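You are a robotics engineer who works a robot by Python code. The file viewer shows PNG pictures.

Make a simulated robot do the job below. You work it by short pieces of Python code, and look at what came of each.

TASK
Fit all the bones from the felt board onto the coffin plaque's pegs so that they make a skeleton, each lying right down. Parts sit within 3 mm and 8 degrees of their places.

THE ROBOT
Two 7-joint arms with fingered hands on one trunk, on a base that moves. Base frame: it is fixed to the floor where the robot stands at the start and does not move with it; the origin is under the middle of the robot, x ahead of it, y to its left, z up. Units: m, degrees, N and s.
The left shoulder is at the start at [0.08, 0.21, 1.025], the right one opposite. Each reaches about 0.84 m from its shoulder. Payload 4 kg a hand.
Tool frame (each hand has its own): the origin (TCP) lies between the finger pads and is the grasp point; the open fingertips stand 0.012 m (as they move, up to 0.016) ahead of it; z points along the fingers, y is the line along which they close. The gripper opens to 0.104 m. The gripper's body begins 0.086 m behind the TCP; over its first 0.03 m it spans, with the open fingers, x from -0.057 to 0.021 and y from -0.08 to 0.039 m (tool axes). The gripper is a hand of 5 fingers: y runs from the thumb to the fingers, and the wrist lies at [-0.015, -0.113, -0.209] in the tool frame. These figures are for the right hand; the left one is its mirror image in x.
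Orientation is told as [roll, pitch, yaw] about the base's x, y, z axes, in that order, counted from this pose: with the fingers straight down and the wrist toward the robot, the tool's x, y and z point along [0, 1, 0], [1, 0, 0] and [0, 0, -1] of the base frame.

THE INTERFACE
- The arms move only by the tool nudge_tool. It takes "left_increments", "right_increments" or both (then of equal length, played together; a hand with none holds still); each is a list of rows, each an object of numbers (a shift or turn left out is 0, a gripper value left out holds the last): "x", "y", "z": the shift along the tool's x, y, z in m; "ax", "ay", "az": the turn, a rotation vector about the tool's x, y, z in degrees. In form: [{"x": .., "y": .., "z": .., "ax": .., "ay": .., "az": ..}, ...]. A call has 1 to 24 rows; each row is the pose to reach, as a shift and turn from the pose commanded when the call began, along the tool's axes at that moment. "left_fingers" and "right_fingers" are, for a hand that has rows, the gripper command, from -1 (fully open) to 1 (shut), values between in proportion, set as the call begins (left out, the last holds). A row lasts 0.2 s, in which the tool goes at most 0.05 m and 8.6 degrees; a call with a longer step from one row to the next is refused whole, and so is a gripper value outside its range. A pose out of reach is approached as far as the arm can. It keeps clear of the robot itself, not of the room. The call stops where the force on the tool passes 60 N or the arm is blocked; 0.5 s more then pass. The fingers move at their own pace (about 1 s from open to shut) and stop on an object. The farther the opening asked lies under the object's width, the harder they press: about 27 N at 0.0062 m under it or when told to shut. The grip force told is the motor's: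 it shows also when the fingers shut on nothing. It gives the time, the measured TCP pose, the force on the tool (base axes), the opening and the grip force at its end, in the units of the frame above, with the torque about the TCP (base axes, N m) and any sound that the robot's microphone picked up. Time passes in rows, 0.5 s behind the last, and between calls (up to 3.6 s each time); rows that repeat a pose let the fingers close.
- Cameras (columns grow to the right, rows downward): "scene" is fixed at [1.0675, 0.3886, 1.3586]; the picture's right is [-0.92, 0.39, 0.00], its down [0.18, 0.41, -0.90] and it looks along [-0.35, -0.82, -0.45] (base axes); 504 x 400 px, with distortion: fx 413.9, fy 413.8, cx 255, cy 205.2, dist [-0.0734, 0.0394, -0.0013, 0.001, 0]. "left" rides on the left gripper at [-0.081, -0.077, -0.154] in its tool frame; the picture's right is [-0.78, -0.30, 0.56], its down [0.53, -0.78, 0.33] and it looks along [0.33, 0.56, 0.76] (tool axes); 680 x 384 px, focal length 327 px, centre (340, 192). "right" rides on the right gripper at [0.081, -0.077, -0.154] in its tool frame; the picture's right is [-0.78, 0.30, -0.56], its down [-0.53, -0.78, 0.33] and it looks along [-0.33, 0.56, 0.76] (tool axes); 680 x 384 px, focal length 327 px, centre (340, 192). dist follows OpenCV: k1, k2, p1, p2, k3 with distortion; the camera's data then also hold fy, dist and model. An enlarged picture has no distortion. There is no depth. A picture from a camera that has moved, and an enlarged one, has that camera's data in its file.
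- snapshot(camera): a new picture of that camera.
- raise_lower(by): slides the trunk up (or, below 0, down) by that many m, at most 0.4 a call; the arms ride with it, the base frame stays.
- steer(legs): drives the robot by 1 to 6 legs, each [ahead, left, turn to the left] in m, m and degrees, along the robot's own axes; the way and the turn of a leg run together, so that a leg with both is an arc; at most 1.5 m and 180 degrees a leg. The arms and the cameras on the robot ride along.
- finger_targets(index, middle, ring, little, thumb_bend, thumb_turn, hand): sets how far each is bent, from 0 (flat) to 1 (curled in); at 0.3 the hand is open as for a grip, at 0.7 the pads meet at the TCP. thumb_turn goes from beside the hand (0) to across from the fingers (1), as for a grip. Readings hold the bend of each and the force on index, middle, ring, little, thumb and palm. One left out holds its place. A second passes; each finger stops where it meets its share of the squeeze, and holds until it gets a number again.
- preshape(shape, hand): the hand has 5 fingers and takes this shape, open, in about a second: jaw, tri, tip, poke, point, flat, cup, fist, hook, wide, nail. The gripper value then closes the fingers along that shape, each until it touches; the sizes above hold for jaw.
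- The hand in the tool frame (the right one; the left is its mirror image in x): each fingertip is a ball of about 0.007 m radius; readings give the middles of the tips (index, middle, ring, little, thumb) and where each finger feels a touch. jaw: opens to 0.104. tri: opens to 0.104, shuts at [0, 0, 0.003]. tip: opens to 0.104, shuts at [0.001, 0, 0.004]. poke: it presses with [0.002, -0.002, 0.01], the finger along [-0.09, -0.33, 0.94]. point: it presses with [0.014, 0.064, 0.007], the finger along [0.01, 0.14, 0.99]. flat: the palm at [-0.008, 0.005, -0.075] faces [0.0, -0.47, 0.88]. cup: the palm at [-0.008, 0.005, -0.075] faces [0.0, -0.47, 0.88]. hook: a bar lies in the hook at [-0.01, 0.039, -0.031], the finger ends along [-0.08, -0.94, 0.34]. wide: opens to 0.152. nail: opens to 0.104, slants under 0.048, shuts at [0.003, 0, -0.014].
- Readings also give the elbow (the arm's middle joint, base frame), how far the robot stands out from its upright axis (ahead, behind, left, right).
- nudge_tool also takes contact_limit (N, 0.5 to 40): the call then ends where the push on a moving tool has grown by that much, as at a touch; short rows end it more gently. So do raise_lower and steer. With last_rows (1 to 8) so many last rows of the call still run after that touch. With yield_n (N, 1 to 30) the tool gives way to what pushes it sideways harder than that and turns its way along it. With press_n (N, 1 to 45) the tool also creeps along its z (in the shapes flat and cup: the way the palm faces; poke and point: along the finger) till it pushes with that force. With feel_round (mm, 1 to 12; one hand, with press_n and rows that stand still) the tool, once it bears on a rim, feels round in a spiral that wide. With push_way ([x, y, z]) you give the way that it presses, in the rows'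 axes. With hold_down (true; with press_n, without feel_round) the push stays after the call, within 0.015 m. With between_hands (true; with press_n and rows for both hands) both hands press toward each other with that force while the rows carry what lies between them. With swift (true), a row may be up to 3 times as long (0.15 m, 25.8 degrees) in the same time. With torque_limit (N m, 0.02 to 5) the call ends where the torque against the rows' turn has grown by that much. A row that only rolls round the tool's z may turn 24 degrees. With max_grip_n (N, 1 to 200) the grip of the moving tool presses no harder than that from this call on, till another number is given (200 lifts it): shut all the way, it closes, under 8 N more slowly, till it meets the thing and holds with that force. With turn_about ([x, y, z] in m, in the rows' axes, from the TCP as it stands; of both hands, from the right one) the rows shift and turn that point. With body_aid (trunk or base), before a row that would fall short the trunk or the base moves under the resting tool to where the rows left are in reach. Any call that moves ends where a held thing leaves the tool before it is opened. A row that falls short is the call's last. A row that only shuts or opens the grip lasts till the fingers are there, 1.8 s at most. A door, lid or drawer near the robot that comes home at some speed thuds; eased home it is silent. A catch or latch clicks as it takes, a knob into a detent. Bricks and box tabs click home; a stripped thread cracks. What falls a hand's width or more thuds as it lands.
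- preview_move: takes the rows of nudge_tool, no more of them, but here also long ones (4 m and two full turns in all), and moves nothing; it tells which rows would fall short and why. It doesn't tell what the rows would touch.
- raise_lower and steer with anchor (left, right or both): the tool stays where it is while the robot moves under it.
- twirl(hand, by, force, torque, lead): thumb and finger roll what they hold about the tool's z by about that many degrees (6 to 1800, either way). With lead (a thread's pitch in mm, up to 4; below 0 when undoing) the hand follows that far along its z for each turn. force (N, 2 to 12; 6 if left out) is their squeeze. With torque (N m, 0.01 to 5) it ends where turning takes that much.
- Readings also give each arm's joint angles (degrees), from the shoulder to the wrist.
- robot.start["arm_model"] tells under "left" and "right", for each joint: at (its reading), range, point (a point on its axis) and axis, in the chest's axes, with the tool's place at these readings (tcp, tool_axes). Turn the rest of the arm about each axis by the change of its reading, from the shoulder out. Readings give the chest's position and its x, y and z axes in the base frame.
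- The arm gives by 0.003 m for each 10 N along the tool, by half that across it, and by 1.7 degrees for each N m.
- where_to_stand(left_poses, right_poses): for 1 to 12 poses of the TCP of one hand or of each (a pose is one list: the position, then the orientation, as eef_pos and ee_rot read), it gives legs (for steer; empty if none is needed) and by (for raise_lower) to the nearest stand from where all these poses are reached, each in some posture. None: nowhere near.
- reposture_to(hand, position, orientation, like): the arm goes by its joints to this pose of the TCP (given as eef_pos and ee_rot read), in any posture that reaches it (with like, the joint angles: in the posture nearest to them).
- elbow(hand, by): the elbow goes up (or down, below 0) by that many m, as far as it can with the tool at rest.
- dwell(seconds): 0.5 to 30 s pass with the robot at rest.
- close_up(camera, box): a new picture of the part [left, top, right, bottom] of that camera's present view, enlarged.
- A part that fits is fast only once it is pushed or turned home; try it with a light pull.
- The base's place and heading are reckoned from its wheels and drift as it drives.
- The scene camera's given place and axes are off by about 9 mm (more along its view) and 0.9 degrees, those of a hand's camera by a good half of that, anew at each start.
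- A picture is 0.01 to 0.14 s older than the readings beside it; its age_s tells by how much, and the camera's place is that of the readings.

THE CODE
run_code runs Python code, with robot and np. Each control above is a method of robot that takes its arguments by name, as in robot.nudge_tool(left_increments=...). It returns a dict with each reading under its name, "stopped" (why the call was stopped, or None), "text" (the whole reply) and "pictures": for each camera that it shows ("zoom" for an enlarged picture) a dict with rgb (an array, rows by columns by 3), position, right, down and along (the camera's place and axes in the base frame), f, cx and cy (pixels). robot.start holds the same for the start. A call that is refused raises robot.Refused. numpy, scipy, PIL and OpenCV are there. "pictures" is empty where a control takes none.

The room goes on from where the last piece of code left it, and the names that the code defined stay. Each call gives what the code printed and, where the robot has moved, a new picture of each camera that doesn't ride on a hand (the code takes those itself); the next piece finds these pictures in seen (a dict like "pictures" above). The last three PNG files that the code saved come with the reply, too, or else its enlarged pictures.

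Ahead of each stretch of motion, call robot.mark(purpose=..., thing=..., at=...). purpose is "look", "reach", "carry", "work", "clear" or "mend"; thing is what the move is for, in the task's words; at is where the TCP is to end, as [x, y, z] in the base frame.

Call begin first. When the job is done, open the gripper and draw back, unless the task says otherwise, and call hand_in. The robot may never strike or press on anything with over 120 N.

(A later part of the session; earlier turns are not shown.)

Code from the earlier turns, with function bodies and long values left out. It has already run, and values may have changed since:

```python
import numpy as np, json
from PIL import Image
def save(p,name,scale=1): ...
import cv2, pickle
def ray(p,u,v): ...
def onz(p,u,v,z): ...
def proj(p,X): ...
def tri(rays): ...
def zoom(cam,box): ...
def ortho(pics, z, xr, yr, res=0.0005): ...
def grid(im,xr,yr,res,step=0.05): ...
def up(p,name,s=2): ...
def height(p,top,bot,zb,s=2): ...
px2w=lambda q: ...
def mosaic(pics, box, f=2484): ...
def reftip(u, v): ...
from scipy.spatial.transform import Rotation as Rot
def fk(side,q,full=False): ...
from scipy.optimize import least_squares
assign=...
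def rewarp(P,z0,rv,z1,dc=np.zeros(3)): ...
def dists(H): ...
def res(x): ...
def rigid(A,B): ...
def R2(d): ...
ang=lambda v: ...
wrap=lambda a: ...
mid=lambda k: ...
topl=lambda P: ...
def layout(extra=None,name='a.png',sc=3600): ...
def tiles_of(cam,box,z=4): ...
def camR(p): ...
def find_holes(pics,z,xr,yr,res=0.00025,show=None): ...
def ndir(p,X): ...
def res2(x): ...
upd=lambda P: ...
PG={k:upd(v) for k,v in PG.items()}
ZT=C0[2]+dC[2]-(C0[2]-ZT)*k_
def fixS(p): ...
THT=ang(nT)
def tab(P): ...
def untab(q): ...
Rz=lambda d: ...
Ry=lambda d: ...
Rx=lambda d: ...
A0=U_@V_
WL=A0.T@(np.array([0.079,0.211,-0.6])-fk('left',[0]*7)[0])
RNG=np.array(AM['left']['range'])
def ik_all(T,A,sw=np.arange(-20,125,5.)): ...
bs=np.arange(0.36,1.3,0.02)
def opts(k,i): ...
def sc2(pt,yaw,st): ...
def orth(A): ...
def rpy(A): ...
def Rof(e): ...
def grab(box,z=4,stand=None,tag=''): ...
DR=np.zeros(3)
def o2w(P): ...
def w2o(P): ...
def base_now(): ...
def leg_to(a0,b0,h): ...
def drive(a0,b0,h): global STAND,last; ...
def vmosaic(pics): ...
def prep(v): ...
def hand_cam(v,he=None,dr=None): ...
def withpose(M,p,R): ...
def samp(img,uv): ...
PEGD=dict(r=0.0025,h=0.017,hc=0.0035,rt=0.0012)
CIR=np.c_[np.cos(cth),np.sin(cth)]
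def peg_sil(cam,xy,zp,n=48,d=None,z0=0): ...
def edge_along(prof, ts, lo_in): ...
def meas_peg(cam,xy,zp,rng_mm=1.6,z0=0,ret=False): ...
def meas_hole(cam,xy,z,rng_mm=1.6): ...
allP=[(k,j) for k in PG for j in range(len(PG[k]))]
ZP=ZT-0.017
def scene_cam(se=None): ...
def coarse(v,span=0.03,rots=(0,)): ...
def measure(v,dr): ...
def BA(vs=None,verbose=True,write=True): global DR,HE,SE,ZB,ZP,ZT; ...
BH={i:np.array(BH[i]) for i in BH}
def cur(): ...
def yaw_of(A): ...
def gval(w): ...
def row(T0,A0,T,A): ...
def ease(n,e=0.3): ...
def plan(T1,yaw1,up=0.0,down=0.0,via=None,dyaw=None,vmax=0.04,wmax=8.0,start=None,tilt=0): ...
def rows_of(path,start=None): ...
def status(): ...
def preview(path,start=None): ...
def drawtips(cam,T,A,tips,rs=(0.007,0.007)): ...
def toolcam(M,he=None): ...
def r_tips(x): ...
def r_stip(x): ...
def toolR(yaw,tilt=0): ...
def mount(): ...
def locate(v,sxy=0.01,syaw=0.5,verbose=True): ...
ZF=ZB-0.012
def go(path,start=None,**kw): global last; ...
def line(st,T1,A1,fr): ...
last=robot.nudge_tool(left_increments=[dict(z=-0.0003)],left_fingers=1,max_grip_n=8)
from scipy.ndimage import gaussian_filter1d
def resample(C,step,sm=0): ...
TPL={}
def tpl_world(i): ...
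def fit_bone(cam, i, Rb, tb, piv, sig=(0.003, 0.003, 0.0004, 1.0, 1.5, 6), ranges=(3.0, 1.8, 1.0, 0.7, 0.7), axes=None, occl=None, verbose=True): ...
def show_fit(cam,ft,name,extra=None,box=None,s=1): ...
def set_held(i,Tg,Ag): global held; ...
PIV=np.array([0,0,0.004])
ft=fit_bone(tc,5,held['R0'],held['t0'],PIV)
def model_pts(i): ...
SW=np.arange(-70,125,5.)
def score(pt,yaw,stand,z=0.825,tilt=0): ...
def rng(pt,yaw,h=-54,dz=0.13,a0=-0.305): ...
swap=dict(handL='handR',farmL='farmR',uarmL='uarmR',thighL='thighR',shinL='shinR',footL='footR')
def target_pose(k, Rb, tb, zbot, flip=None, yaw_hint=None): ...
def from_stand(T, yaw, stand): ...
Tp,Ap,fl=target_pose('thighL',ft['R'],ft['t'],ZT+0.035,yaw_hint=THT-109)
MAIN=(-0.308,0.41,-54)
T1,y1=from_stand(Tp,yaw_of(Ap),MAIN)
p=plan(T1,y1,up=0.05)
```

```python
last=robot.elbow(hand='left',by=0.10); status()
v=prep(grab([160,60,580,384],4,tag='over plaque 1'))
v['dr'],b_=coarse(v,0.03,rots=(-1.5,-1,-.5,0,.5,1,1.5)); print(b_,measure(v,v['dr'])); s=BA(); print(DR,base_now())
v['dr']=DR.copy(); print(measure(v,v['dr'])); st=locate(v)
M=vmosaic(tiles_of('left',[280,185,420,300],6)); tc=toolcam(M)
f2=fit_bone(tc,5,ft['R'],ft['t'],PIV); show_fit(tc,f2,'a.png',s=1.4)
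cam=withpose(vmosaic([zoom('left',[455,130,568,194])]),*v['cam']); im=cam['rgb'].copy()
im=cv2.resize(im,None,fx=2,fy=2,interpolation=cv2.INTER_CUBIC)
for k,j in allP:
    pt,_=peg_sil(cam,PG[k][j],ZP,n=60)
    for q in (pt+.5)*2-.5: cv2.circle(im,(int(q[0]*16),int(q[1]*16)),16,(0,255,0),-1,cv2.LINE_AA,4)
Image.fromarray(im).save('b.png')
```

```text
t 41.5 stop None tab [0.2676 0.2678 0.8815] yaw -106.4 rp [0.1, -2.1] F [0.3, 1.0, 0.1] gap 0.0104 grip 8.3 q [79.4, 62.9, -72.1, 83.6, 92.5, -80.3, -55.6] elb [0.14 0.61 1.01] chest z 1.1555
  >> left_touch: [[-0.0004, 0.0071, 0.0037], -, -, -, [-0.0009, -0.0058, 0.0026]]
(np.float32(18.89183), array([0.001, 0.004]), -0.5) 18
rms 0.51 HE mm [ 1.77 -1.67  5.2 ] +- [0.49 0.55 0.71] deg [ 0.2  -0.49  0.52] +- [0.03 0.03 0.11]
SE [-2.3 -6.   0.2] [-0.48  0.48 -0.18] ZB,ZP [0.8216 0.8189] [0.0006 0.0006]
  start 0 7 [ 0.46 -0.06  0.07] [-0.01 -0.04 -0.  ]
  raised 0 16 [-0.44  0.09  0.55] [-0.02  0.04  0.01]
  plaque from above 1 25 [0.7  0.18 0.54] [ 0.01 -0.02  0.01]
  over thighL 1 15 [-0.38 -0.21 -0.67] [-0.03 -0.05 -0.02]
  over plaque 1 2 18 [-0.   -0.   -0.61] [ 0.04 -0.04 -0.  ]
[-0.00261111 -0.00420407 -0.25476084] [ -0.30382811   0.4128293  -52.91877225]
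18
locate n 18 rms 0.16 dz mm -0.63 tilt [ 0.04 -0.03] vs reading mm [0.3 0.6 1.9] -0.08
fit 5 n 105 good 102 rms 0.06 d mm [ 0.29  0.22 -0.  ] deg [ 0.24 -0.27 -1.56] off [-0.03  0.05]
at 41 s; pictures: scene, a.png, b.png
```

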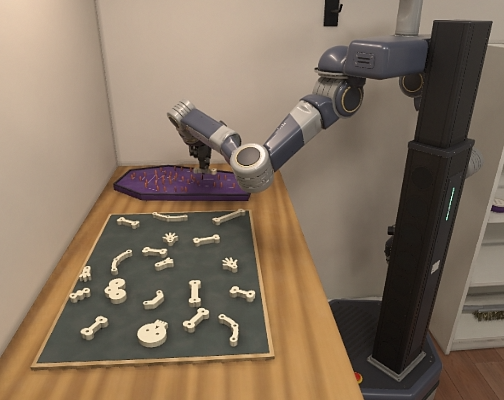

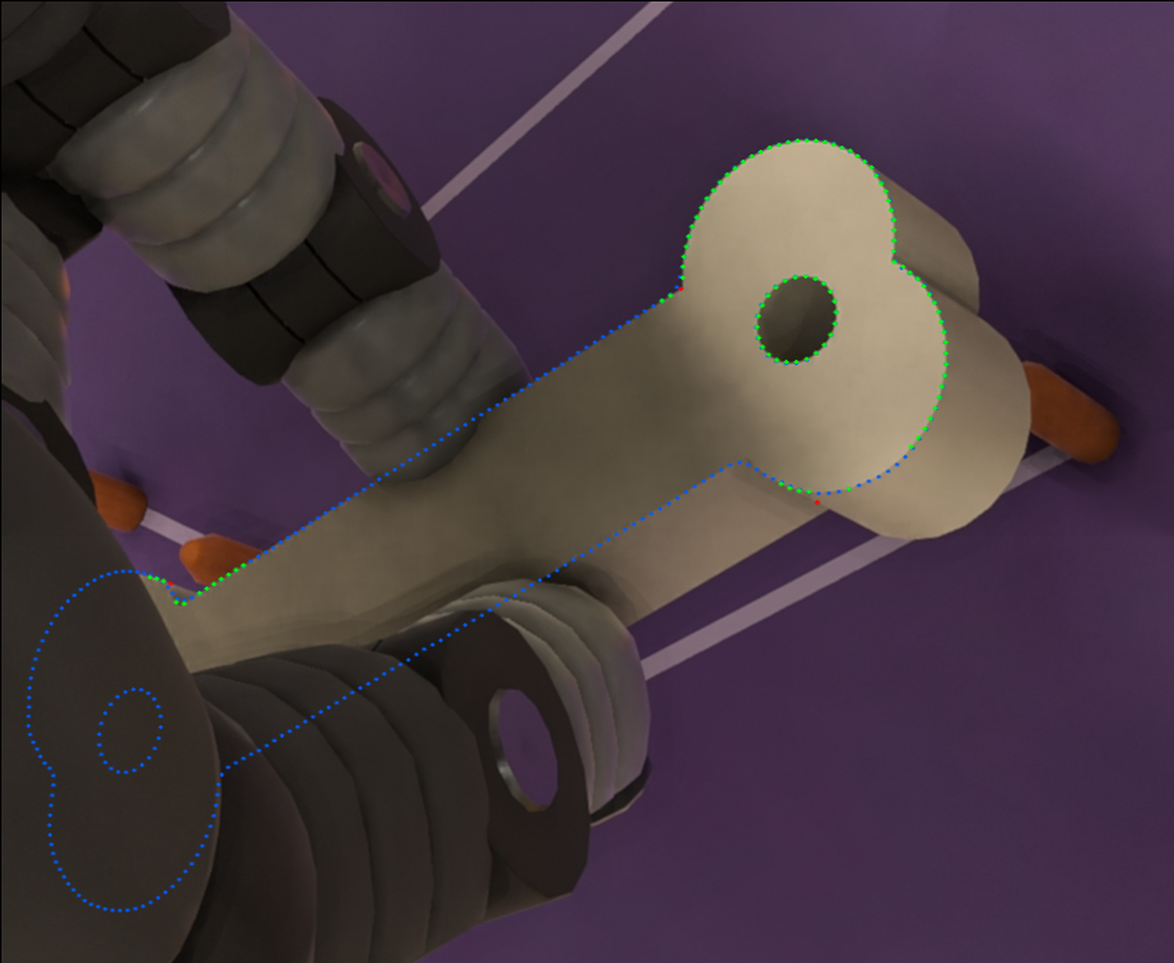

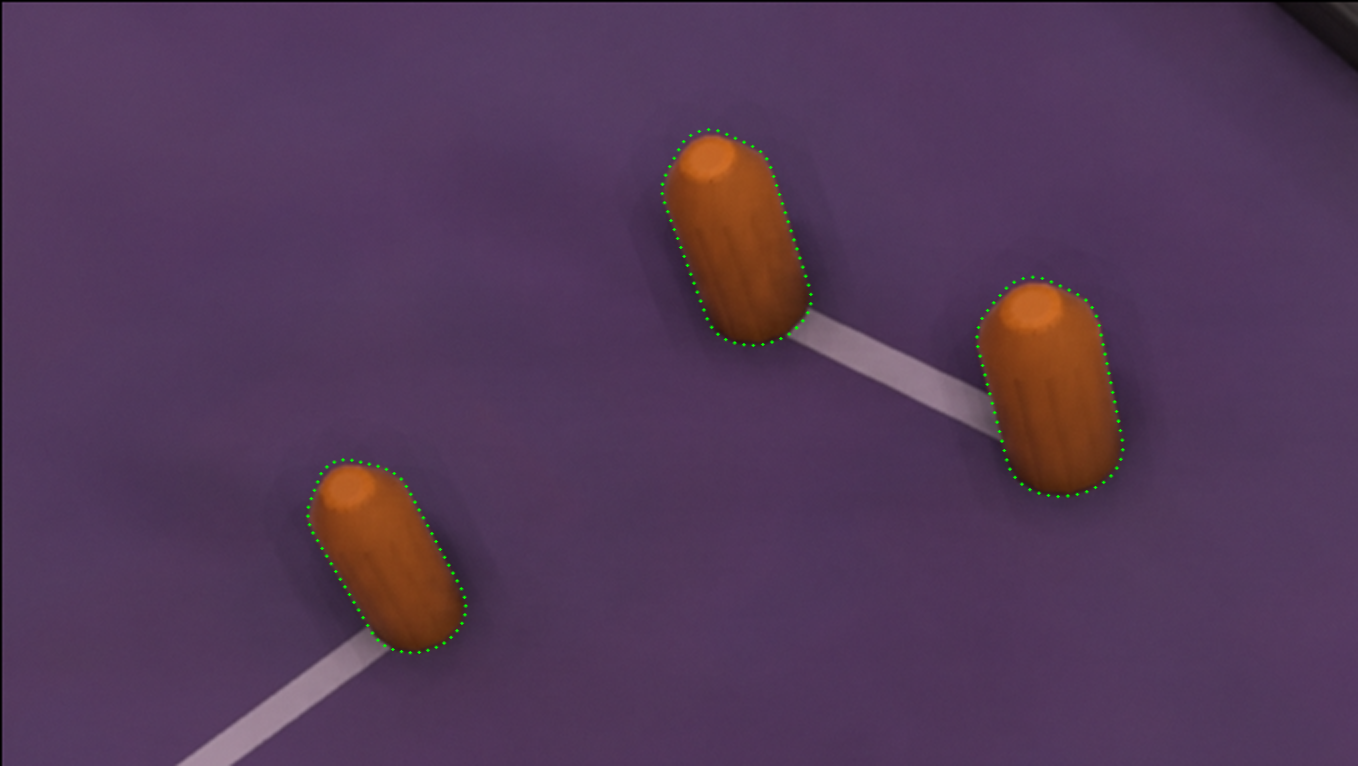

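```python
PEGD.update(r=0.00243,h=0.0167,hc=0.0035,rt=0.0012)
def refine_bone(cam,i,Rb,tb,piv,ft,sig=(0.003,0.003,0.0004,1.0,1.5,6),axes=None,verbose=True,ranges=(0.9,0.6,0.5)):
    P,N,ish=model_pts(i); axes=np.eye(3) if axes is None else axes; sg=np.r_[sig[:3],np.radians(sig[3:]),0.00015,0.00015]
    def pose(x):
        R=Rot.from_rotvec(axes@x[3:6]).as_matrix(); return R@Rb,R@(tb-piv)+piv+axes@x[:3]
    x=ft['x'].copy(); R,t=pose(x); o_=(cam['position']-t)@R
    vd=o_[:2]-P; facing=(vd*N).sum(1)/np.linalg.norm(vd,axis=1)
    bi=np.where((facing>0.2)&(ish==0))[0]; poly=np.float32(TPL[i]['P']*1000)
    bi=np.array([j for j in bi if all(cv2.pointPolygonTest(poly,tuple(float(c) for c in (P[j]+vd[j]*f_*0.012/(o_[2]+0.012))*1000),False)<0 for f_ in(.25,.5,.75,1))],int)
    typ=np.r_[np.where(ish>0,2,np.where(facing>0,1,0)),np.full(len(bi),3)]; keep=np.r_[(np.abs(facing)>0.15)|(ish>0)|(facing<0),np.ones(len(bi),bool)]
    P3=np.vstack([np.c_[P,np.zeros(len(P))],np.c_[P[bi],np.full(len(bi),-0.012)]])[keep]; N3=np.c_[np.vstack([N,N[bi]]),np.zeros(len(typ))][keep]; typ=typ[keep]; r_=np.arange(len(typ))
    img=cam['rgb']
    for rg in ranges:
        R,t=pose(x); ts=np.linspace(-rg-.5,rg+.5,49)/1000; dt=ts[1]-ts[0]; Q=(P3[:,None]+N3[:,None]*ts[None,:,None])@R.T+t
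        S=gaussian_filter1d(samp(img,proj(cam,Q)).astype(float),1.0,axis=1)
        g=np.linalg.norm(np.gradient(S,axis=1),axis=2); g2=g*(np.abs(ts)<=rg/1000); k=g2.argmax(1)
        w=np.clip(g-0.5*g[r_,k][:,None],0,None)*(np.abs(ts[None]-ts[k][:,None])<0.0003); d=(w*ts).sum(1)/np.maximum(w.sum(1),1e-9)
        o=int(round(0.0004/dt)); ci=S[r_,np.clip(k-o,0,48)]; co=S[r_,np.clip(k+o,0,48)]
        bonec=lambda c:(c[:,0]>1.03*c[:,1])&(c[:,0]<1.3*c[:,1])&(c[:,1]>1.08*c[:,2])&(c[:,2]>0.55*c[:,0])&(c.mean(1)>50)
        ok=bonec(ci)&(np.linalg.norm(ci-co,axis=1)>18)&(np.abs(d)<rg*0.9/1000)
        ok&=np.where((typ==0)|(typ==3),~bonec(co),np.where(typ==1,bonec(co)|(ci.mean(1)>1.5*co.mean(1)),ci.mean(1)>co.mean(1)))
        E=proj(cam,(P3+N3*d[:,None])@R.T+t)[ok]; dirs=np.c_[(E-[cam['cx'],cam['cy']])/cam['f'],np.ones(len(E))]@np.stack([cam['right'],cam['down'],cam['along']])
        def f(x):
            R,t=pose(x); o_=(cam['position']-t)@R; D=dirs@R; X=o_+D*((P3[ok,2]-o_[2])/D[:,2])[:,None]
            return np.r_[(((X[:,:2]-P3[ok,:2])*N3[ok,:2]).sum(1)-np.where(typ[ok]==2,x[7],x[6]))/0.00012,2.5*x/sg]
        def loss(z):
            n=len(z)-8; r=np.empty((3,len(z))); r[0]=np.log1p(z); r[1]=1/(1+z); r[2]=-1/(1+z)**2; r[0,n:]=z[n:]; r[1,n:]=1; r[2,n:]=0; return r
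        s=least_squares(f,x,x_scale=0.001,loss=loss,f_scale=1.3); x=s.x
    e=s.fun[:-8]*0.12; good=np.abs(e)<0.25; R,t=pose(x)
    if verbose: print('refit',i,'n',ok.sum(),'good',good.sum(),np.bincount(typ[ok][good],minlength=4),'rms',np.sqrt(np.mean(e[good]**2)).round(3),'d mm',np.round(x[:3]*1000,2),'deg',np.round(np.degrees(x[3:6]),2),'off',np.round(x[6:]*1000,2))
    return dict(R=R,t=t,x=x,E=E,good=good,pts=proj(cam,P3@R.T+t))
def inhand(M=None,sig=(0.003,0.003,0.0005,1.5,2.5,6)):
    M=M or vmosaic(tiles_of('left',held.get('box',[280,185,420,300]),6)); tc=toolcam(M)
    f1=fit_bone(tc,held['i'],held['R0'],held['t0'],PIV,verbose=False); f=refine_bone(tc,held['i'],held['R0'],held['t0'],PIV,f1,sig=sig)
    held['R'],held['t']=f['R'],f['t']; return tc,f
tc,f2=inhand(M); show_fit(tc,f2,'a.png',s=1.2)
def misfit(k,T,A):
    H=TPL[held['i']]['H']; H=H[::-1] if held['flip'] else H
    W=(np.c_[H,np.full(len(H),-0.012)]@held['R'].T+held['t'])@A.T+T
    print('hole-peg mm (a,b)',np.round((tab(W)-tab(PG[k]))*1000,2).tolist(),'above tips',np.round((W[:,2]-ZT)*1000,1)); return W[:,:2]-PG[k]
misfit('thighL',*st)
```

```text
refit 5 n 222 good 216 [73 56 24 63] rms 0.051 d mm [0.37 0.12 0.02] deg [ 1.02 -0.49  0.57] off [0.   0.04]
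hole-peg mm (a,b) [[2.09, 14.72], [1.45, 12.78]] above tips [34.7 35.2]
at 41 s; pictures: a.png
```

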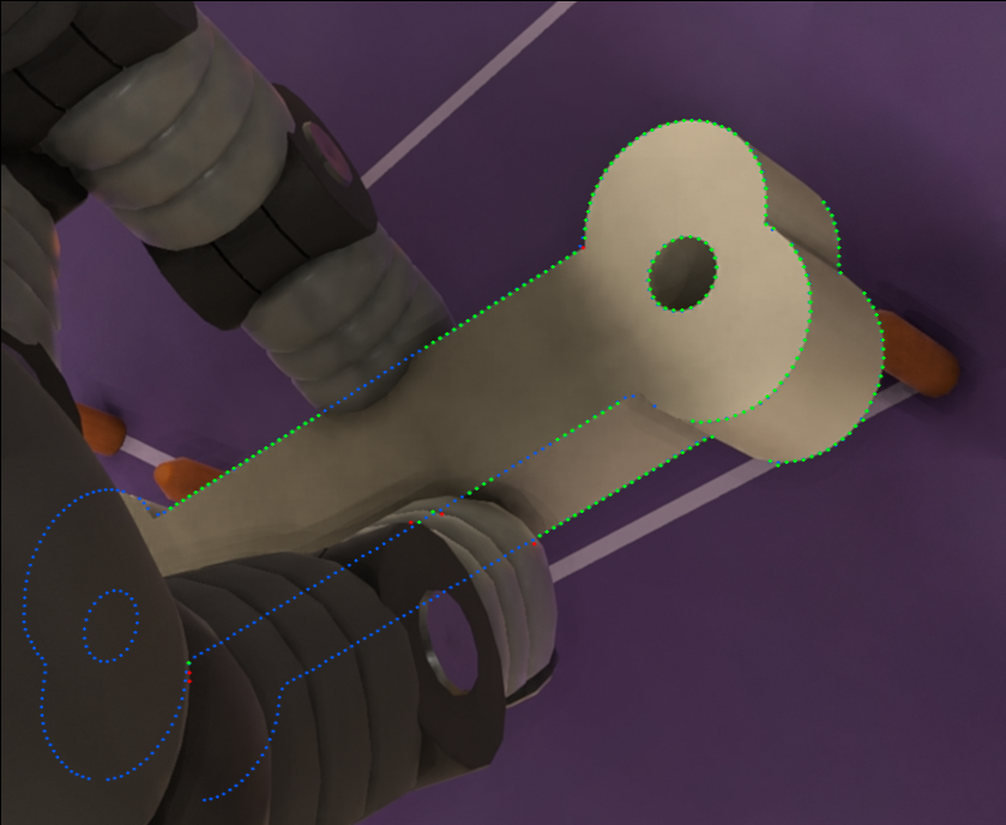

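```python
Tp,Ap,_=target_pose('thighL',held['R'],held['t'],ZT+0.004,flip=held['flip'])
go(line(st,Tp,Ap,[(.35,.15),(.8,.5),(1,.85),(1,1)]),start=st)
def look(tag,box=[160,60,580,384],span=0.005,rots=(0,),z=4):
    v=prep(grab(box,z,tag=tag)); v['dr'],b_=coarse(v,span,rots=rots); n=measure(v,v['dr'])
    locate(v,verbose=False)
    # drift that explains this view, then measure once more from there
    p,R=hand_cam(v,dr=np.zeros(3)); th=ang((v['cam'][1]@R.T)[:2,0]); v['dr']=np.r_[v['cam'][0][:2]-R2(th)@p[:2],th]
    measure(v,v['dr']); return v,locate(v)
v,st=look('low over thighL'); tc,f2=inhand(); misfit('thighL',*st)
show_fit(tc,f2,'a.png',s=1.0); up(zoom('scene',[170,150,254,216]),'b.png')
```

```text
t 42.6 stop None tab [0.2641 0.2529 0.8501] yaw -108.1 rp [0.6, -3.0] F [-0.3, 0.1, 0.0] gap 0.0104 grip 8.1 q [77.7, 59.0, -73.3, 80.9, 90.4, -78.0, -60.2] elb [0.13 0.6  0.99] chest z 1.1555
  >> left_touch: [[-0.0006, 0.0074, 0.0037], -, -, -, [-0.0016, -0.0064, 0.0028]]
  >> left joints allow a turn about the tool's z of: [130.0, -200.0]
locate n 13 rms 0.56 dz mm 0.22 tilt [0.07 0.05] vs reading mm [ 0.5 -0.4  1.5] 0.04
refit 5 n 215 good 208 [74 52 24 58] rms 0.051 d mm [0.37 0.15 0.06] deg [ 1.05 -0.54  0.61] off [0.   0.04]
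hole-peg mm (a,b) [[-0.22, 0.51], [-0.28, 0.4]] above tips [3.1 3.1]
at 43 s; pictures: scene, a.png, b.png
```

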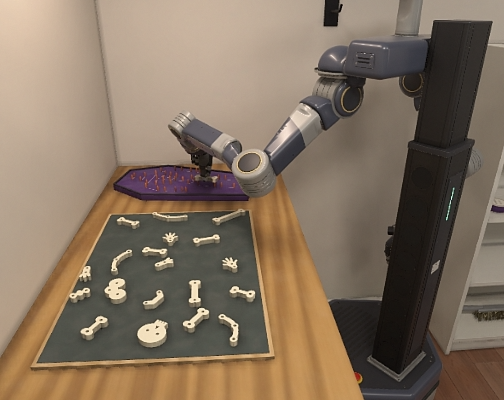

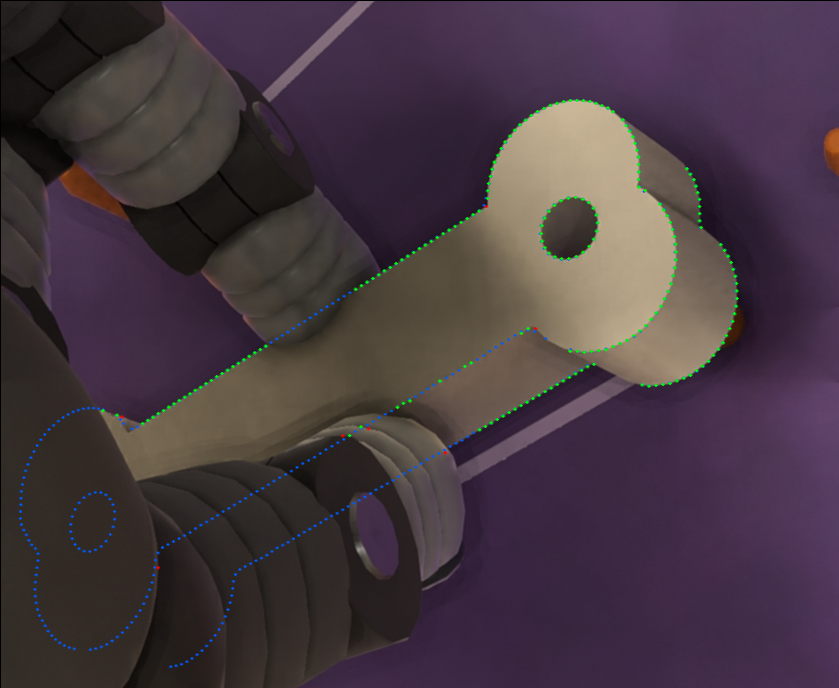

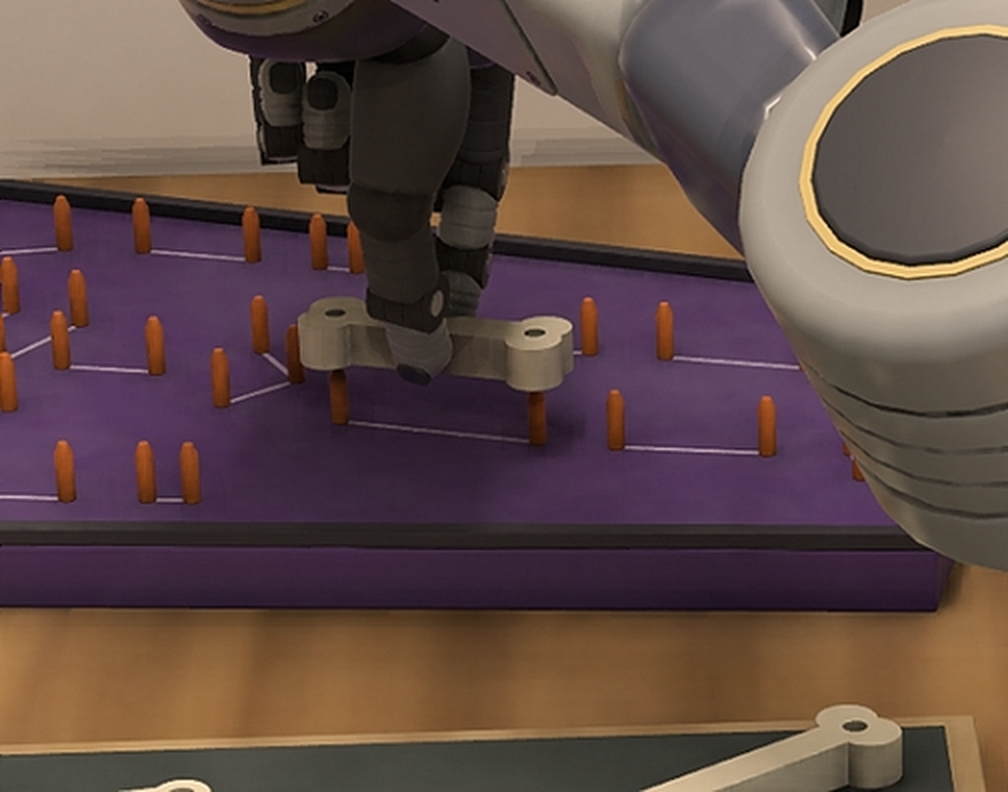

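```python
Tp,Ap,_=target_pose('thighL',held['R'],held['t'],ZP+0.001,flip=held['flip'])
go(line(st,Tp,Ap,[(1,.1),(1,.3),(1,.55),(1,.8),(1,1)]),start=st,contact_limit=4)
print(last['left_finger forces'],last['left_torque'],cur()[0]-Tp)
tc,f2=inhand(); show_fit(tc,f2,'a.png',s=1.0); up(zoom('scene',[170,150,254,216]),'b.png')
```

```text
t 44.0 stop None tab [0.2651 0.2526 0.8328] yaw -108.5 rp [0.4, -3.2] F [0.6, 0.4, 0.6] gap 0.0105 grip 8.0 q [77.6, 57.9, -75.1, 79.1, 90.3, -76.3, -62.7] elb [0.13 0.6  0.99] chest z 1.155
  >> left_touch: [[-0.0011, 0.0074, 0.0038], -, -, -, [-0.0003, -0.0056, 0.0033]]
  >> left joints allow a turn about the tool's z of: [120.0, -140.0]
[7.5, 0.1, 0.0, 0.0, 7.6, 0.1] [-0.05, -0.02, 0.0] [0.00030164 0.00035999 0.00037287]
refit 5 n 202 good 196 [76 58 24 38] rms 0.049 d mm [ 0.31  0.12 -0.01] deg [ 0.96 -0.48  0.35] off [-0.    0.04]
at 44 s; pictures: scene, a.png, b.png
```

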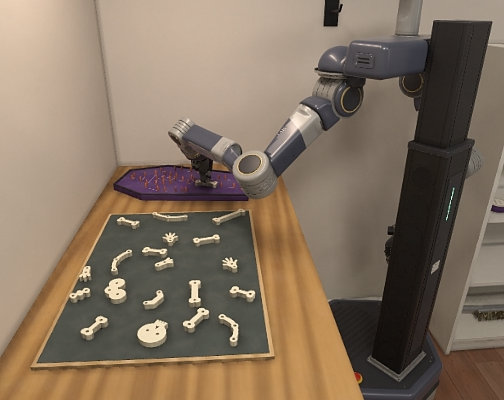

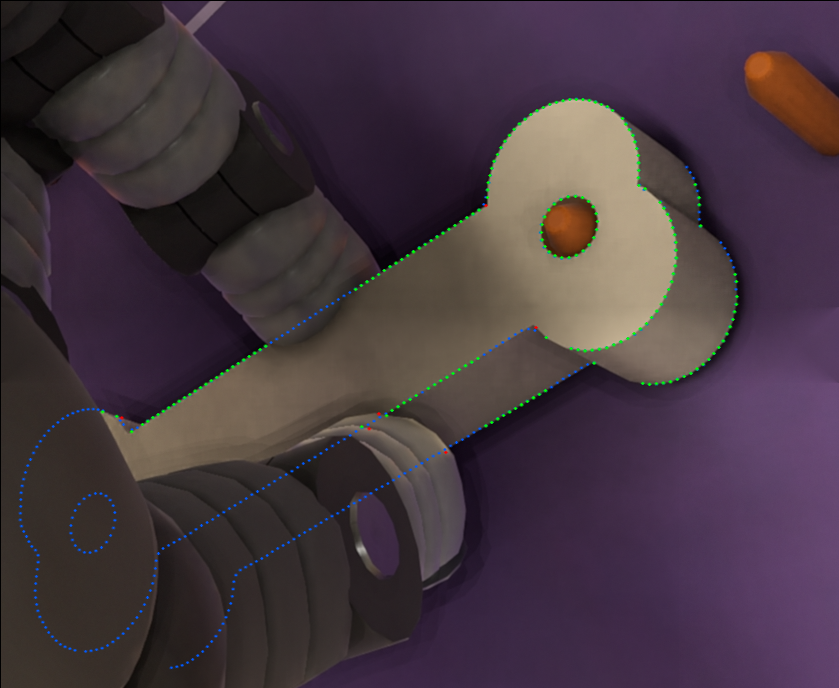

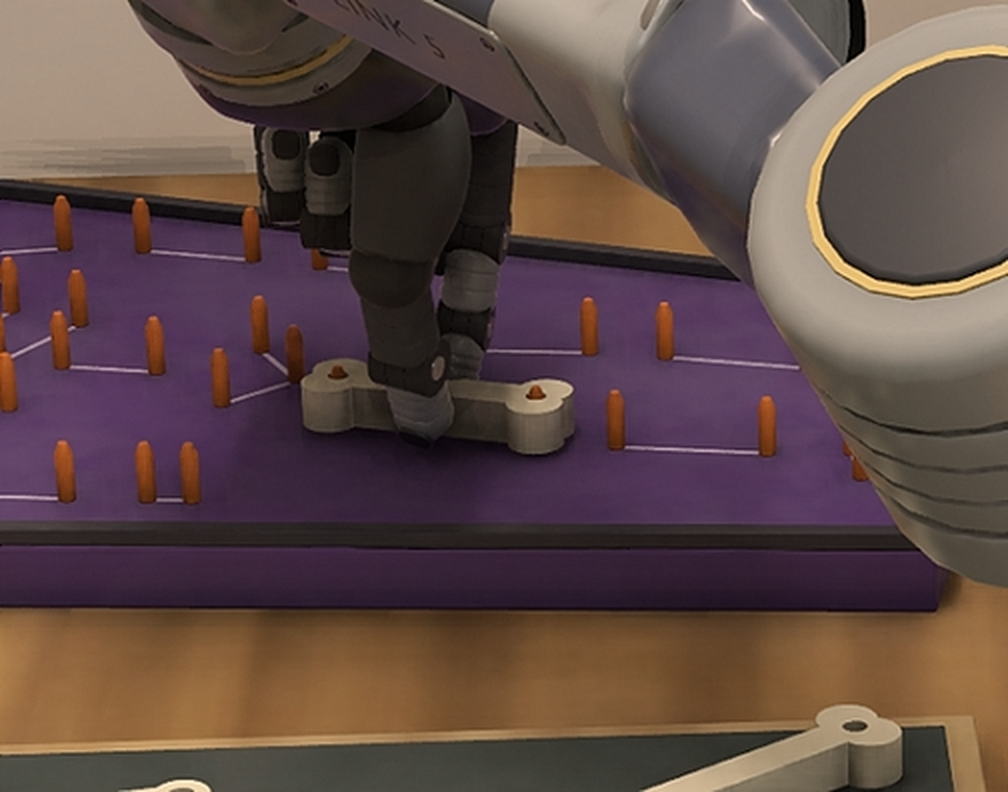

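```python
r=robot.preview_move(left_increments=[dict(z=-0.02)]); print({k:v_ for k,v_ in r.items() if k!='pictures'})
AX=np.array([[0,0,1],[0,-1,0],[0,0,1],[0,-1,0],[0,0,1],[0,-1,0],[0,0,1]],float)
PT=np.array([[0.0774,0.2117,0],[0.0774,0.2117,0],[0.0774,0.2117,0],[0.0574,0.2117,-0.3],[0.0774,0.2117,-0.6],[0.0774,0.2117,-0.6],[0.0774,0.2117,-0.6]])
TCP0=PT[6]-A0@WL
def rotm(ax,a):
    c,s=np.cos(a),np.sin(a)
    return np.array([[c,-s,0],[s,c,0],[0,0,1]]) if ax[2] else np.array([[c,0,-s],[0,1,0],[s,0,c]])
def fkj(q):
    R=np.eye(3);t=np.zeros(3);ps=[];ax=[]
    for i in range(7):
        ps.append(R@PT[i]+t); ax.append(R@AX[i]); Ri=rotm(AX[i],q[i]); t=R@(PT[i]-Ri@PT[i])+t; R=R@Ri
    T=R@TCP0+t; ps=np.array(ps); ax=np.array(ax)
    return T,R@A0,np.vstack([np.cross(ax,T-ps).T,ax.T]),ps
RL=np.radians(RNG)
def simik(q,poses,kn=0.0,qn=None,sub=4):
    q=np.radians(np.array(q,float)); out=[]; T0,A0_=fkj(q)[:2]
    for T1,A1 in poses:
        rv=Rot.from_matrix(A1@A0_.T).as_rotvec()
        for s_ in range(1,sub+1):
            Tt=T0+(T1-T0)*s_/sub; At=Rot.from_rotvec(rv*s_/sub).as_matrix()@A0_
            for it in range(2):
                T,A,J,ps=fkj(q); e=np.r_[Tt-T,Rot.from_matrix(At@A.T).as_rotvec()]; free=np.ones(7,bool)
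                for _ in range(3):
                    Jf=J*free; Jp=Jf.T@np.linalg.inv(Jf@Jf.T+1e-4*np.eye(6)); dq=Jp@e
                    if kn and it==0: dq+=(np.diag(free*1.)-Jp@Jf)@(kn/sub*(np.radians(qn)-q))
                    bad=((q+dq>RL[:,1])|(q+dq<RL[:,0]))&free
                    if not bad.any(): break
                    free&=~bad
                q=np.clip(q+dq,RL[:,0],RL[:,1])
        T,A,J,ps=fkj(q); out.append((np.degrees(q),ps[3],np.linalg.norm(T-T1))); T0,A0_=T1,A1
    return out
QS=[[-23.7,88.6,-4.6,59.4,-11.2,-113.6,17.5],[-20.6,48.0,61.4,104.8,-42.2,-84.6,-10.3],[-26.6,36.3,69.3,100.0,-34.2,-71.3,-3.1],[41.9,39.2,-3.5,83.6,46.9,-115.2,-68.5]]
for a_,b_,n in ((0,1,17),(1,2,12),(2,3,17)):
    Ta,Aa=fkj(np.radians(QS[a_]))[:2]; Tb,Ab=fkj(np.radians(QS[b_]))[:2]
    ps=line((Ta,Aa),Tb,Ab,[(f_,f_) for f_ in np.arange(1,n+1)/n])
    print('true',QS[b_],'\n pinv',np.round(simik(QS[a_],ps)[-1][0],1))
```

```text
{'stopped': None, 'text': 'every row is in reach\nleft fingertips at the last pose, as now bent (base frame): [[0.708, -0.839, 0.849], [0.724, -0.831, 0.911], [0.739, -0.839, 0.918], [0.75, -0.845, 0.923], [0.722, -0.821, 0.849]]', 'every row is in reach': '', 'left fingertips at the last pose, as now bent (base frame)': [[0.708, -0.839, 0.849], [0.724, -0.831, 0.911], [0.739, -0.839, 0.918], [0.75, -0.845, 0.923], [0.722, -0.821, 0.849]]}
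true [-20.6, 48.0, 61.4, 104.8, -42.2, -84.6, -10.3] 
 pinv [ -7.6  37.   40.9 104.8 -31.6 -93.    0.9]
true [-26.6, 36.3, 69.3, 100.0, -34.2, -71.3, -3.1] 
 pinv [-26.6  36.2  69.2 100.  -34.2 -71.3  -3. ]
true [41.9, 39.2, -3.5, 83.6, 46.9, -115.2, -68.5] 
 pinv [  42.4   39.2   -4.2   83.6   47.3 -115.   -68.3]
at 44 s; pictures: scene
```

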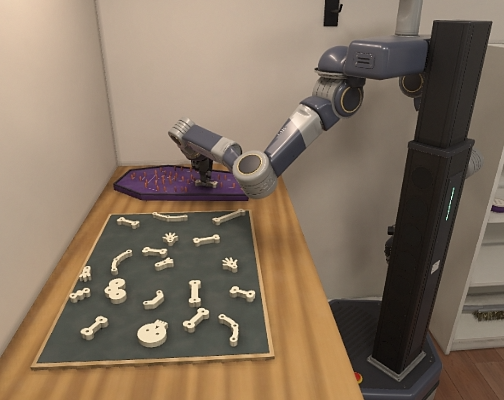

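```python
PO=mid('pelvis'); PTH=ang(mid('skull')-mid('pelvis'))
def at_target(k,flip=False):
    H=TPL[assign[k]]['H']; R,t,_=rigid(H[::-1] if flip else H,PG[k]); return R,t
OUT={k:topl(TPL[i]['P']@at_target(k)[0].T+at_target(k)[1]) for k,i in assign.items()}; PGP={k:topl(PG[k]) for k in PG}
def nest(k,c,d,r=0.0054):
    # tip centres when closing along d through c (plaque frame)
    u=np.array([np.cos(np.radians(d)),np.sin(np.radians(d))]); out=[]
    for sgn in(1,-1):
        for s_ in np.arange(0.06,0,-0.0001):
            if np.linalg.norm(OUT[k]-(c+sgn*u*s_),axis=1).min()<r: break
        out.append(c+sgn*u*s_)
    return np.array(out)
def clearance(k,c,d,h,others,op=0.0035):
    tp=nest(k,c,d); u=np.array([np.cos(np.radians(d)),np.sin(np.radians(d))]); m=(9,'')
    for sgn,t_,(dy,dz,r0,r1) in((1,tp[0],(0.010,0.011,0.007,0.0085)),(-1,tp[1],(0.007,0.016,0.0075,0.009))):
        for f_ in np.linspace(0,1,5):
            xy=t_+sgn*u*(op+dy*f_); z=h+0.009+dz*f_; r=r0+(r1-r0)*f_
            for kk in PG:
                if kk==k: continue
                dd=np.hypot(np.linalg.norm(PGP[kk]-xy,axis=1).min(),max(0,z-0.0143))-0.0024-r
                if dd<m[0]: m=(dd,'peg '+kk)
                if kk in others:
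                    dd=np.hypot(np.linalg.norm(OUT[kk]-xy,axis=1).min(),max(0,z-0.012))-r
                    if dd<m[0]: m=(dd,'bone '+kk)
    return round(m[0]*1000,1),m[1]
def along(k,f_,j0=0,j1=1):
    a_,b_=PGP[k][j0],PGP[k][j1]; u=(b_-a_)/np.linalg.norm(b_-a_); return a_+u*f_,ang(u)
GR={}
for k in ['uarmL','uarmR','farmL','farmR','thighL','thighR','shinL','shinR']:
    c,d=along(k,np.linalg.norm(PGP[k][1]-PGP[k][0])/2); GR[k]=(c,wrap(d+90))
for k in('handL','handR'): c,d=along(k,0.0022); GR[k]=(c,wrap(d+90))
c,d=along('footL',0.012); GR['footL']=(c,d-90); c,d=along('footR',0.012); GR['footR']=(c,d+90)
c,d=along('spine',0.007); GR['spine']=(c,wrap(d+90))
GR['jaw']=(np.array([PGP['jaw'][:,0].mean()-0.0113,0]),0); GR['skull']=(PGP['skull'].mean(0),0); GR['pelvis']=(PGP['pelvis'][[0,2]].mean(0),-90)
GR['collar']=(PGP['collar'].mean(0)+[0,0.012],0)
def ribgrasp(k,y):
    O=OUT[k]; xs=lambda y_:(lambda m:(m.max()+m.min())/2)(O[np.abs(O[:,1]-y_)<0.0006,0])
    return np.array([xs(y),y]),-np.degrees(np.arctan2(xs(y+0.002)-xs(y-0.002),0.004))
for k in('rib1','rib2','rib3'):
    for y in(0.011,0.014,0.018):
        c,d=ribgrasp(k,y); print(k,y,round(d),[clearance(k,c,d,h,[]) for h in(0.001,0.005,0.009)],[clearance(k,c,d,h,PG) for h in(0.005,0.009)])
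for k,(c,d) in GR.items():
    tp=nest(k,c,d); print(k,round(d),'w',round(np.linalg.norm(tp[0]-tp[1])*1000-10.8,1),[clearance(k,c,d,h,[]) for h in(0.001,0.005,0.009)],[clearance(k,c,d,h,PG) for h in(0.001,0.005,0.009)])
```

```text
rib1 0.011 4 [(np.float64(1.1), 'peg rib2'), (np.float64(2.4), 'peg rib2'), (np.float64(3.9), 'peg rib2')] [(np.float64(-4.2), 'bone collar'), (np.float64(-0.7), 'bone collar')]
rib1 0.014 11 [(np.float64(1.8), 'peg rib2'), (np.float64(3.2), 'peg rib2'), (np.float64(4.8), 'peg rib2')] [(np.float64(-3.7), 'bone collar'), (np.float64(-0.5), 'bone collar')]
rib1 0.018 14 [(np.float64(4.4), 'peg rib2'), (np.float64(5.7), 'peg rib2'), (np.float64(7.0), 'peg rib2')] [(np.float64(-2.8), 'bone collar'), (np.float64(0.0), 'bone collar')]
rib2 0.011 8 [(np.float64(-0.2), 'peg rib3'), (np.float64(1.3), 'peg rib3'), (np.float64(3.0), 'peg rib3')] [(np.float64(-1.9), 'bone rib1'), (np.float64(0.6), 'bone rib3')]
rib2 0.014 15 [(np.float64(0.5), 'peg rib3'), (np.float64(2.1), 'peg rib3'), (np.float64(3.8), 'peg rib3')] [(np.float64(-1.9), 'bone rib1'), (np.float64(0.6), 'bone rib3')]
rib2 0.018 20 [(np.float64(2.5), 'peg rib3'), (np.float64(4.0), 'peg rib3'), (np.float64(5.5), 'peg rib3')] [(np.float64(-2.2), 'bone rib3'), (np.float64(0.2), 'bone rib3')]
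rib3 0.011 17 [(np.float64(-3.5), 'peg spine'), (np.float64(-2.2), 'peg spine'), (np.float64(-0.7), 'peg spine')] [(np.float64(-5.5), 'bone spine'), (np.float64(-1.5), 'bone spine')]
rib3 0.014 22 [(np.float64(-2.4), 'peg spine'), (np.float64(-1.1), 'peg spine'), (np.float64(0.3), 'peg spine')] [(np.float64(-5.4), 'bone spine'), (np.float64(-1.5), 'bone spine')]
rib3 0.018 26 [(np.float64(0.4), 'peg spine'), (np.float64(1.5), 'peg spine'), (np.float64(2.8), 'peg spine')] [(np.float64(-4.3), 'bone spine'), (np.float64(-1.0), 'bone spine')]
uarmL -110 w 11.0 [(np.float64(5.4), 'peg rib1'), (np.float64(7.4), 'peg rib1'), (np.float64(9.9), 'peg rib1')] [(np.float64(3.4), 'bone rib1'), (np.float64(5.9), 'bone rib1'), (np.float64(8.5), 'bone rib1')]
uarmR -70 w 10.9 [(np.float64(8.8), 'peg rib1'), (np.float64(10.5), 'peg rib1'), (np.float64(12.3), 'peg rib1')] [(np.float64(6.0), 'bone rib1'), (np.float64(7.7), 'bone rib1'), (np.float64(9.4), 'bone rib1')]
farmL -86 w 8.6 [(np.float64(28.9), 'peg rib3'), (np.float64(29.8), 'peg rib3'), (np.float64(31.0), 'peg rib3')] [(np.float64(24.3), 'bone uarmL'), (np.float64(24.4), 'bone uarmL'), (np.float64(24.9), 'bone uarmL')]
farmR -94 w 8.7 [(np.float64(31.1), 'peg handR'), (np.float64(31.1), 'peg handR'), (np.float64(31.2), 'peg handR')] [(np.float64(23.7), 'bone uarmR'), (np.float64(23.8), 'bone uarmR'), (np.float64(24.3), 'bone uarmR')]
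thighL -96 w 13.0 [(np.float64(34.2), 'peg thighR'), (np.float64(34.9), 'peg thighR'), (np.float64(36.0), 'peg thighR')] [(np.float64(21.0), 'bone thighR'), (np.float64(22.5), 'bone thighR'), (np.float64(24.4), 'bone thighR')]
thighR -84 w 13.0 [(np.float64(36.6), 'peg thighL'), (np.float64(37.7), 'peg thighL'), (np.float64(39.1), 'peg thighL')] [(np.float64(25.1), 'bone thighL'), (np.float64(26.8), 'bone handR'), (np.float64(28.4), 'bone handR')]
shinL -87 w 10.7 [(np.float64(34.2), 'peg shinR'), (np.float64(34.9), 'peg shinR'), (np.float64(35.8), 'peg thighL')] [(np.float64(26.0), 'bone shinR'), (np.float64(27.3), 'bone shinR'), (np.float64(28.1), 'bone thighL')]
shinR -93 w 10.9 [(np.float64(35.2), 'peg thighR'), (np.float64(35.2), 'peg thighR'), (np.float64(35.4), 'peg thighR')] [(np.float64(27.0), 'bone thighR'), (np.float64(27.1), 'bone thighR'), (np.float64(27.5), 'bone thighR')]
handL -84 w 13.9 [(np.float64(18.7), 'peg farmL'), (np.float64(18.7), 'peg farmL'), (np.float64(18.9), 'peg farmL')] [(np.float64(10.5), 'bone farmL'), (np.float64(10.6), 'bone farmL'), (np.float64(11.5), 'bone farmL')]
handR -97 w 13.9 [(np.float64(18.6), 'peg farmR'), (np.float64(18.6), 'peg farmR'), (np.float64(18.8), 'peg farmR')] [(np.float64(10.0), 'bone farmR'), (np.float64(10.1), 'bone farmR'), (np.float64(11.0), 'bone farmR')]
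footL 18 w 14.8 [(np.float64(5.4), 'peg shinL'), (np.float64(6.2), 'peg shinL'), (np.float64(7.5), 'peg shinL')] [(np.float64(-3.3), 'bone shinL'), (np.float64(-1.4), 'bone shinL'), (np.float64(0.9), 'bone shinL')]
footR -18 w 15.0 [(np.float64(5.4), 'peg shinR'), (np.float64(6.2), 'peg shinR'), (np.float64(7.4), 'peg shinR')] [(np.float64(-3.2), 'bone shinR'), (np.float64(-1.4), 'bone shinR'), (np.float64(0.9), 'bone shinR')]
spine -90 w 14.0 [(np.float64(4.1), 'peg rib3'), (np.float64(6.2), 'peg rib3'), (np.float64(8.4), 'peg rib3')] [(np.float64(1.9), 'bone rib3'), (np.float64(4.4), 'bone rib3'), (np.float64(6.9), 'bone rib3')]
jaw 0 w 11.7 [(np.float64(10.1), 'peg rib1'), (np.float64(12.0), 'peg rib1'), (np.float64(13.9), 'peg rib1')] [(np.float64(-7.3), 'bone collar'), (np.float64(-5.5), 'bone collar'), (np.float64(-1.5), 'bone collar')]
skull 0 w 58.2 [(np.float64(10.7), 'peg jaw'), (np.float64(10.7), 'peg jaw'), (np.float64(11.1), 'peg jaw')] [(np.float64(-7.1), 'bone jaw'), (np.float64(-5.5), 'bone jaw'), (np.float64(-1.5), 'bone jaw')]
pelvis -90 w 74.1 [(np.float64(21.1), 'peg handR'), (np.float64(22.2), 'peg handR'), (np.float64(23.7), 'peg handR')] [(np.float64(11.5), 'bone handR'), (np.float64(13.6), 'bone handR'), (np.float64(15.9), 'bone handR')]
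collar 0 w 10.8 [(np.float64(1.5), 'peg jaw'), (np.float64(2.9), 'peg rib1'), (np.float64(3.9), 'peg rib1')] [(np.float64(-6.9), 'bone jaw'), (np.float64(-5.0), 'bone jaw'), (np.float64(-1.2), 'bone rib1')]
at 44 s; pictures: none, as the robot has not moved
```

```python
for k,y in(('rib1',0.017),('rib2',0.017),('rib3',0.018)): GR[k]=ribgrasp(k,y)
def grasp_world(k,i=None,rev=False,flip=False):
    # pick pose (xy,yaw), place pose (xy,yaw), width
    i=assign[k] if i is None else i; c,d=GR[k]; tp=nest(k,c,d); c=tp.mean(0); w=np.linalg.norm(tp[0]-tp[1])-0.0108
    cw=PO+R2(PTH)@c; dw=d+PTH+(180 if rev else 0)
    R,t,th=rigid(PG[k],BH[i][::-1] if flip else BH[i])
    return R@cw+t,wrap(dw+th),cw,wrap(dw),w
def to_chest(path,stand,zc):
    W=Rz(-(stand[2]+THT)); o=np.r_[untab(stand[:2]),zc]; return [(W@(T-o),W@A) for T,A in path]
def sim(path,q=None,stand=None,zc=None,tag='',pr=True):
    q=last['left_joint angles'] if q is None else q; stand=base_now() if stand is None else np.array(stand); zc=last['chest position'][2] if zc is None else zc
    o=simik(q,to_chest(path,stand,zc),sub=2); Q=np.array([a_[0] for a_ in o]); E=np.array([a_[1] for a_ in o]); E=np.c_[E[:,:2]@R2(stand[2]).T+stand[:2],E[:,2]+zc]
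    clr=np.hypot(np.minimum(E[:,0],0),E[:,2]-0.81); mg=np.minimum(Q-RNG[:,0],RNG[:,1]-Q)
    if pr: print(f"{tag:14s} n{len(path)} err {max(a_[2] for a_ in o)*1000:.0f}/{o[-1][2]*1000:.0f} elbclr {clr.min():.3f} elb b {E[:,1].min():.2f} end elb {np.round(E[-1],2)} minmarg {mg.min():.0f} j{mg.min(0).argmin()+1} endmarg {mg[-1].min():.0f} q {np.round(Q[-1]).astype(int).tolist()}")
    return Q[-1]
def simseq(seq,zc,q=None,st=None,stand=None):
    st=st or cur(); q=last['left_joint angles'] if q is None else q
    if abs(zc-last['chest position'][2])>0.005: q=sim([st],q,stand,zc,pr=False); q=sim([st],q,stand,zc,pr=False)
    for k,kw in seq:
        pk,py,pl,ly,w=grasp_world(k,**kw)
        p=plan(np.r_[pk,ZF+0.0125],py,up=0.08,down=0.08,start=st); q=sim(p,q,stand,zc,f'{k} pick {wrap(py-THT):.0f}'); st=p[-1]
        p=plan(np.r_[pl,ZP+0.014],ly,up=0.08,down=0.08,start=st); q=sim(p,q,stand,zc,f'   place {wrap(ly-THT):.0f}'); st=p[-1]
    return q,st
for k in GR: 
    print(k,[(round(wrap(g[1]-THT)),round(wrap(g[3]-THT))) for g in (grasp_world(k),grasp_world(k,flip=True))])
for zc in(1.155,1.23):
    print(zc); simseq([('thighR',dict(flip=True)),('footR',{}),('shinR',{}),('handL',{}),('handR',{}),('farmL',{})],zc)
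```

```text
uarmL [(104, -123), (-76, -123)]
uarmR [(-120, -83), (60, -83)]
farmL [(63, -99), (-117, -99)]
farmR [(149, -107), (-31, -107)]
thighL [(175, -109), (-5, -109)]
thighR [(-178, -97), (2, -97)]
shinL [(-36, -100), (144, -100)]
shinR [(-103, -106), (77, -106)]
handL [(28, -97), (-152, -97)]
handR [(6, -110), (-174, -110)]
footL [(6, 5), (-174, 5)]
footR [(-58, -31), (122, -31)]
spine [(126, -102), (-54, -102)]
jaw [(-34, -13), (146, -13)]
skull [(61, -13), (-119, -13)]
pelvis [(104, -103), (-76, -103)]
collar [(126, -13), (-54, -13)]
rib1 [(88, 1), (-92, 1)]
rib2 [(5, 7), (-175, 7)]
rib3 [(-136, 13), (44, 13)]
1.155
thighR pick 2  n18 err 0/0 elbclr 0.083 elb b 0.60 end elb [0.  0.6 0.9] minmarg 0 j1 endmarg 0 q [107, 35, 2, 77, 29, -87, -48]
   place -97   n19 err 0/0 elbclr 0.068 elb b 0.48 end elb [0.07 0.48 0.9 ] minmarg 0 j1 endmarg 24 q [50, 36, -31, 83, 52, -91, -52]
footR pick -58 n18 err 0/0 elbclr 0.096 elb b 0.48 end elb [0.07 0.65 0.96] minmarg 1 j6 endmarg 8 q [99, 53, -13, 47, 50, -100, -87]
   place -31   n18 err 0/0 elbclr 0.059 elb b 0.49 end elb [-0.08  0.49  0.85] minmarg 4 j6 endmarg 25 q [45, 3, -50, 122, -15, -89, 24]
shinR pick -103 n18 err 2/2 elbclr 0.058 elb b 0.49 end elb [0.16 0.63 1.07] minmarg 0 j6 endmarg 1 q [83, 77, -35, 3, 64, -105, -130]
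   place -106  n18 err 0/0 elbclr 0.092 elb b 0.53 end elb [0.06 0.53 0.9 ] minmarg 0 j6 endmarg 26 q [66, 35, -55, 95, 62, -89, -49]
handL pick 28  n20 err 0/0 elbclr 0.067 elb b 0.50 end elb [-0.08  0.5   0.86] minmarg 0 j1 endmarg 0 q [107, 8, -3, 113, 15, -85, -20]
   place -97   n19 err 0/0 elbclr 0.063 elb b 0.51 end elb [0.11 0.52 0.93] minmarg 0 j1 endmarg 20 q [61, 45, -30, 67, 60, -95, -68]
handR pick 6   n18 err 0/0 elbclr 0.061 elb b 0.52 end elb [-0.02  0.54  0.87] minmarg 15 j6 endmarg 19 q [88, 21, -17, 98, 13, -80, -9]
   place -110  n18 err 0/0 elbclr 0.062 elb b 0.43 end elb [0.14 0.43 0.97] minmarg 18 j6 endmarg 30 q [39, 55, -34, 52, 64, -85, -67]
farmL pick 63  n25 err 0/0 elbclr 0.059 elb b 0.43 end elb [-0.05  0.53  0.86] minmarg 1 j1 endmarg 1 q [106, 17, -2, 103, -7, -82, 11]
   place -99   n24 err 0/0 elbclr 0.064 elb b 0.51 end elb [0.14 0.51 0.96] minmarg 1 j1 endmarg 23 q [57, 54, -29, 52, 62, -92, -75]
1.23
thighR pick 2  n18 err 1/0 elbclr 0.141 elb b 0.56 end elb [-0.01  0.59  0.96] minmarg 0 j1 endmarg 0 q [107, 30, 2, 69, 30, -76, -55]
   place -97   n19 err 0/0 elbclr 0.131 elb b 0.49 end elb [0.05 0.49 0.96] minmarg 0 j1 endmarg 34 q [51, 30, -34, 76, 50, -81, -60]
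footR pick -58 n18 err 0/0 elbclr 0.149 elb b 0.49 end elb [0.06 0.64 1.03] minmarg 9 j1 endmarg 9 q [98, 51, -14, 37, 49, -90, -96]
   place -31   n18 err 0/0 elbclr 0.134 elb b 0.47 end elb [-0.16  0.49  0.94] minmarg 8 j1 endmarg 34 q [59, -12, -55, 113, -20, -68, 16]
shinR pick -103 n18 err 26/26 elbclr 0.133 elb b 0.48 end elb [0.14 0.63 1.1 ] minmarg 5 j6 endmarg 8 q [84, 67, -29, 10, 56, -101, -131]
   place -106  n18 err 21/0 elbclr 0.135 elb b 0.50 end elb [0.   0.5  0.94] minmarg 0 j6 endmarg 27 q [56, 21, -39, 88, 49, -88, -64]
handL pick 28  n20 err 0/0 elbclr 0.130 elb b 0.45 end elb [-0.1   0.47  0.93] minmarg 3 j1 endmarg 3 q [104, 1, 0, 104, 15, -69, -24]
   place -97   n19 err 0/0 elbclr 0.132 elb b 0.47 end elb [0.09 0.51 0.99] minmarg 3 j1 endmarg 28 q [60, 40, -29, 60, 56, -87, -77]
handR pick 6   n18 err 0/0 elbclr 0.131 elb b 0.51 end elb [-0.04  0.51  0.93] minmarg 22 j1 endmarg 22 q [85, 15, -13, 90, 12, -66, -14]
   place -110  n18 err 0/0 elbclr 0.131 elb b 0.43 end elb [0.13 0.43 1.03] minmarg 22 j1 endmarg 38 q [36, 51, -33, 43, 63, -77, -76]
farmL pick 63  n25 err 0/0 elbclr 0.130 elb b 0.43 end elb [-0.07  0.5   0.93] minmarg 4 j1 endmarg 4 q [103, 10, 1, 95, -8, -67, 13]
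   place -99   n24 err 0/0 elbclr 0.132 elb b 0.50 end elb [0.13 0.5  1.02] minmarg 4 j1 endmarg 31 q [55, 50, -29, 43, 60, -84, -84]
at 44 s; pictures: none, as the robot has not moved
```

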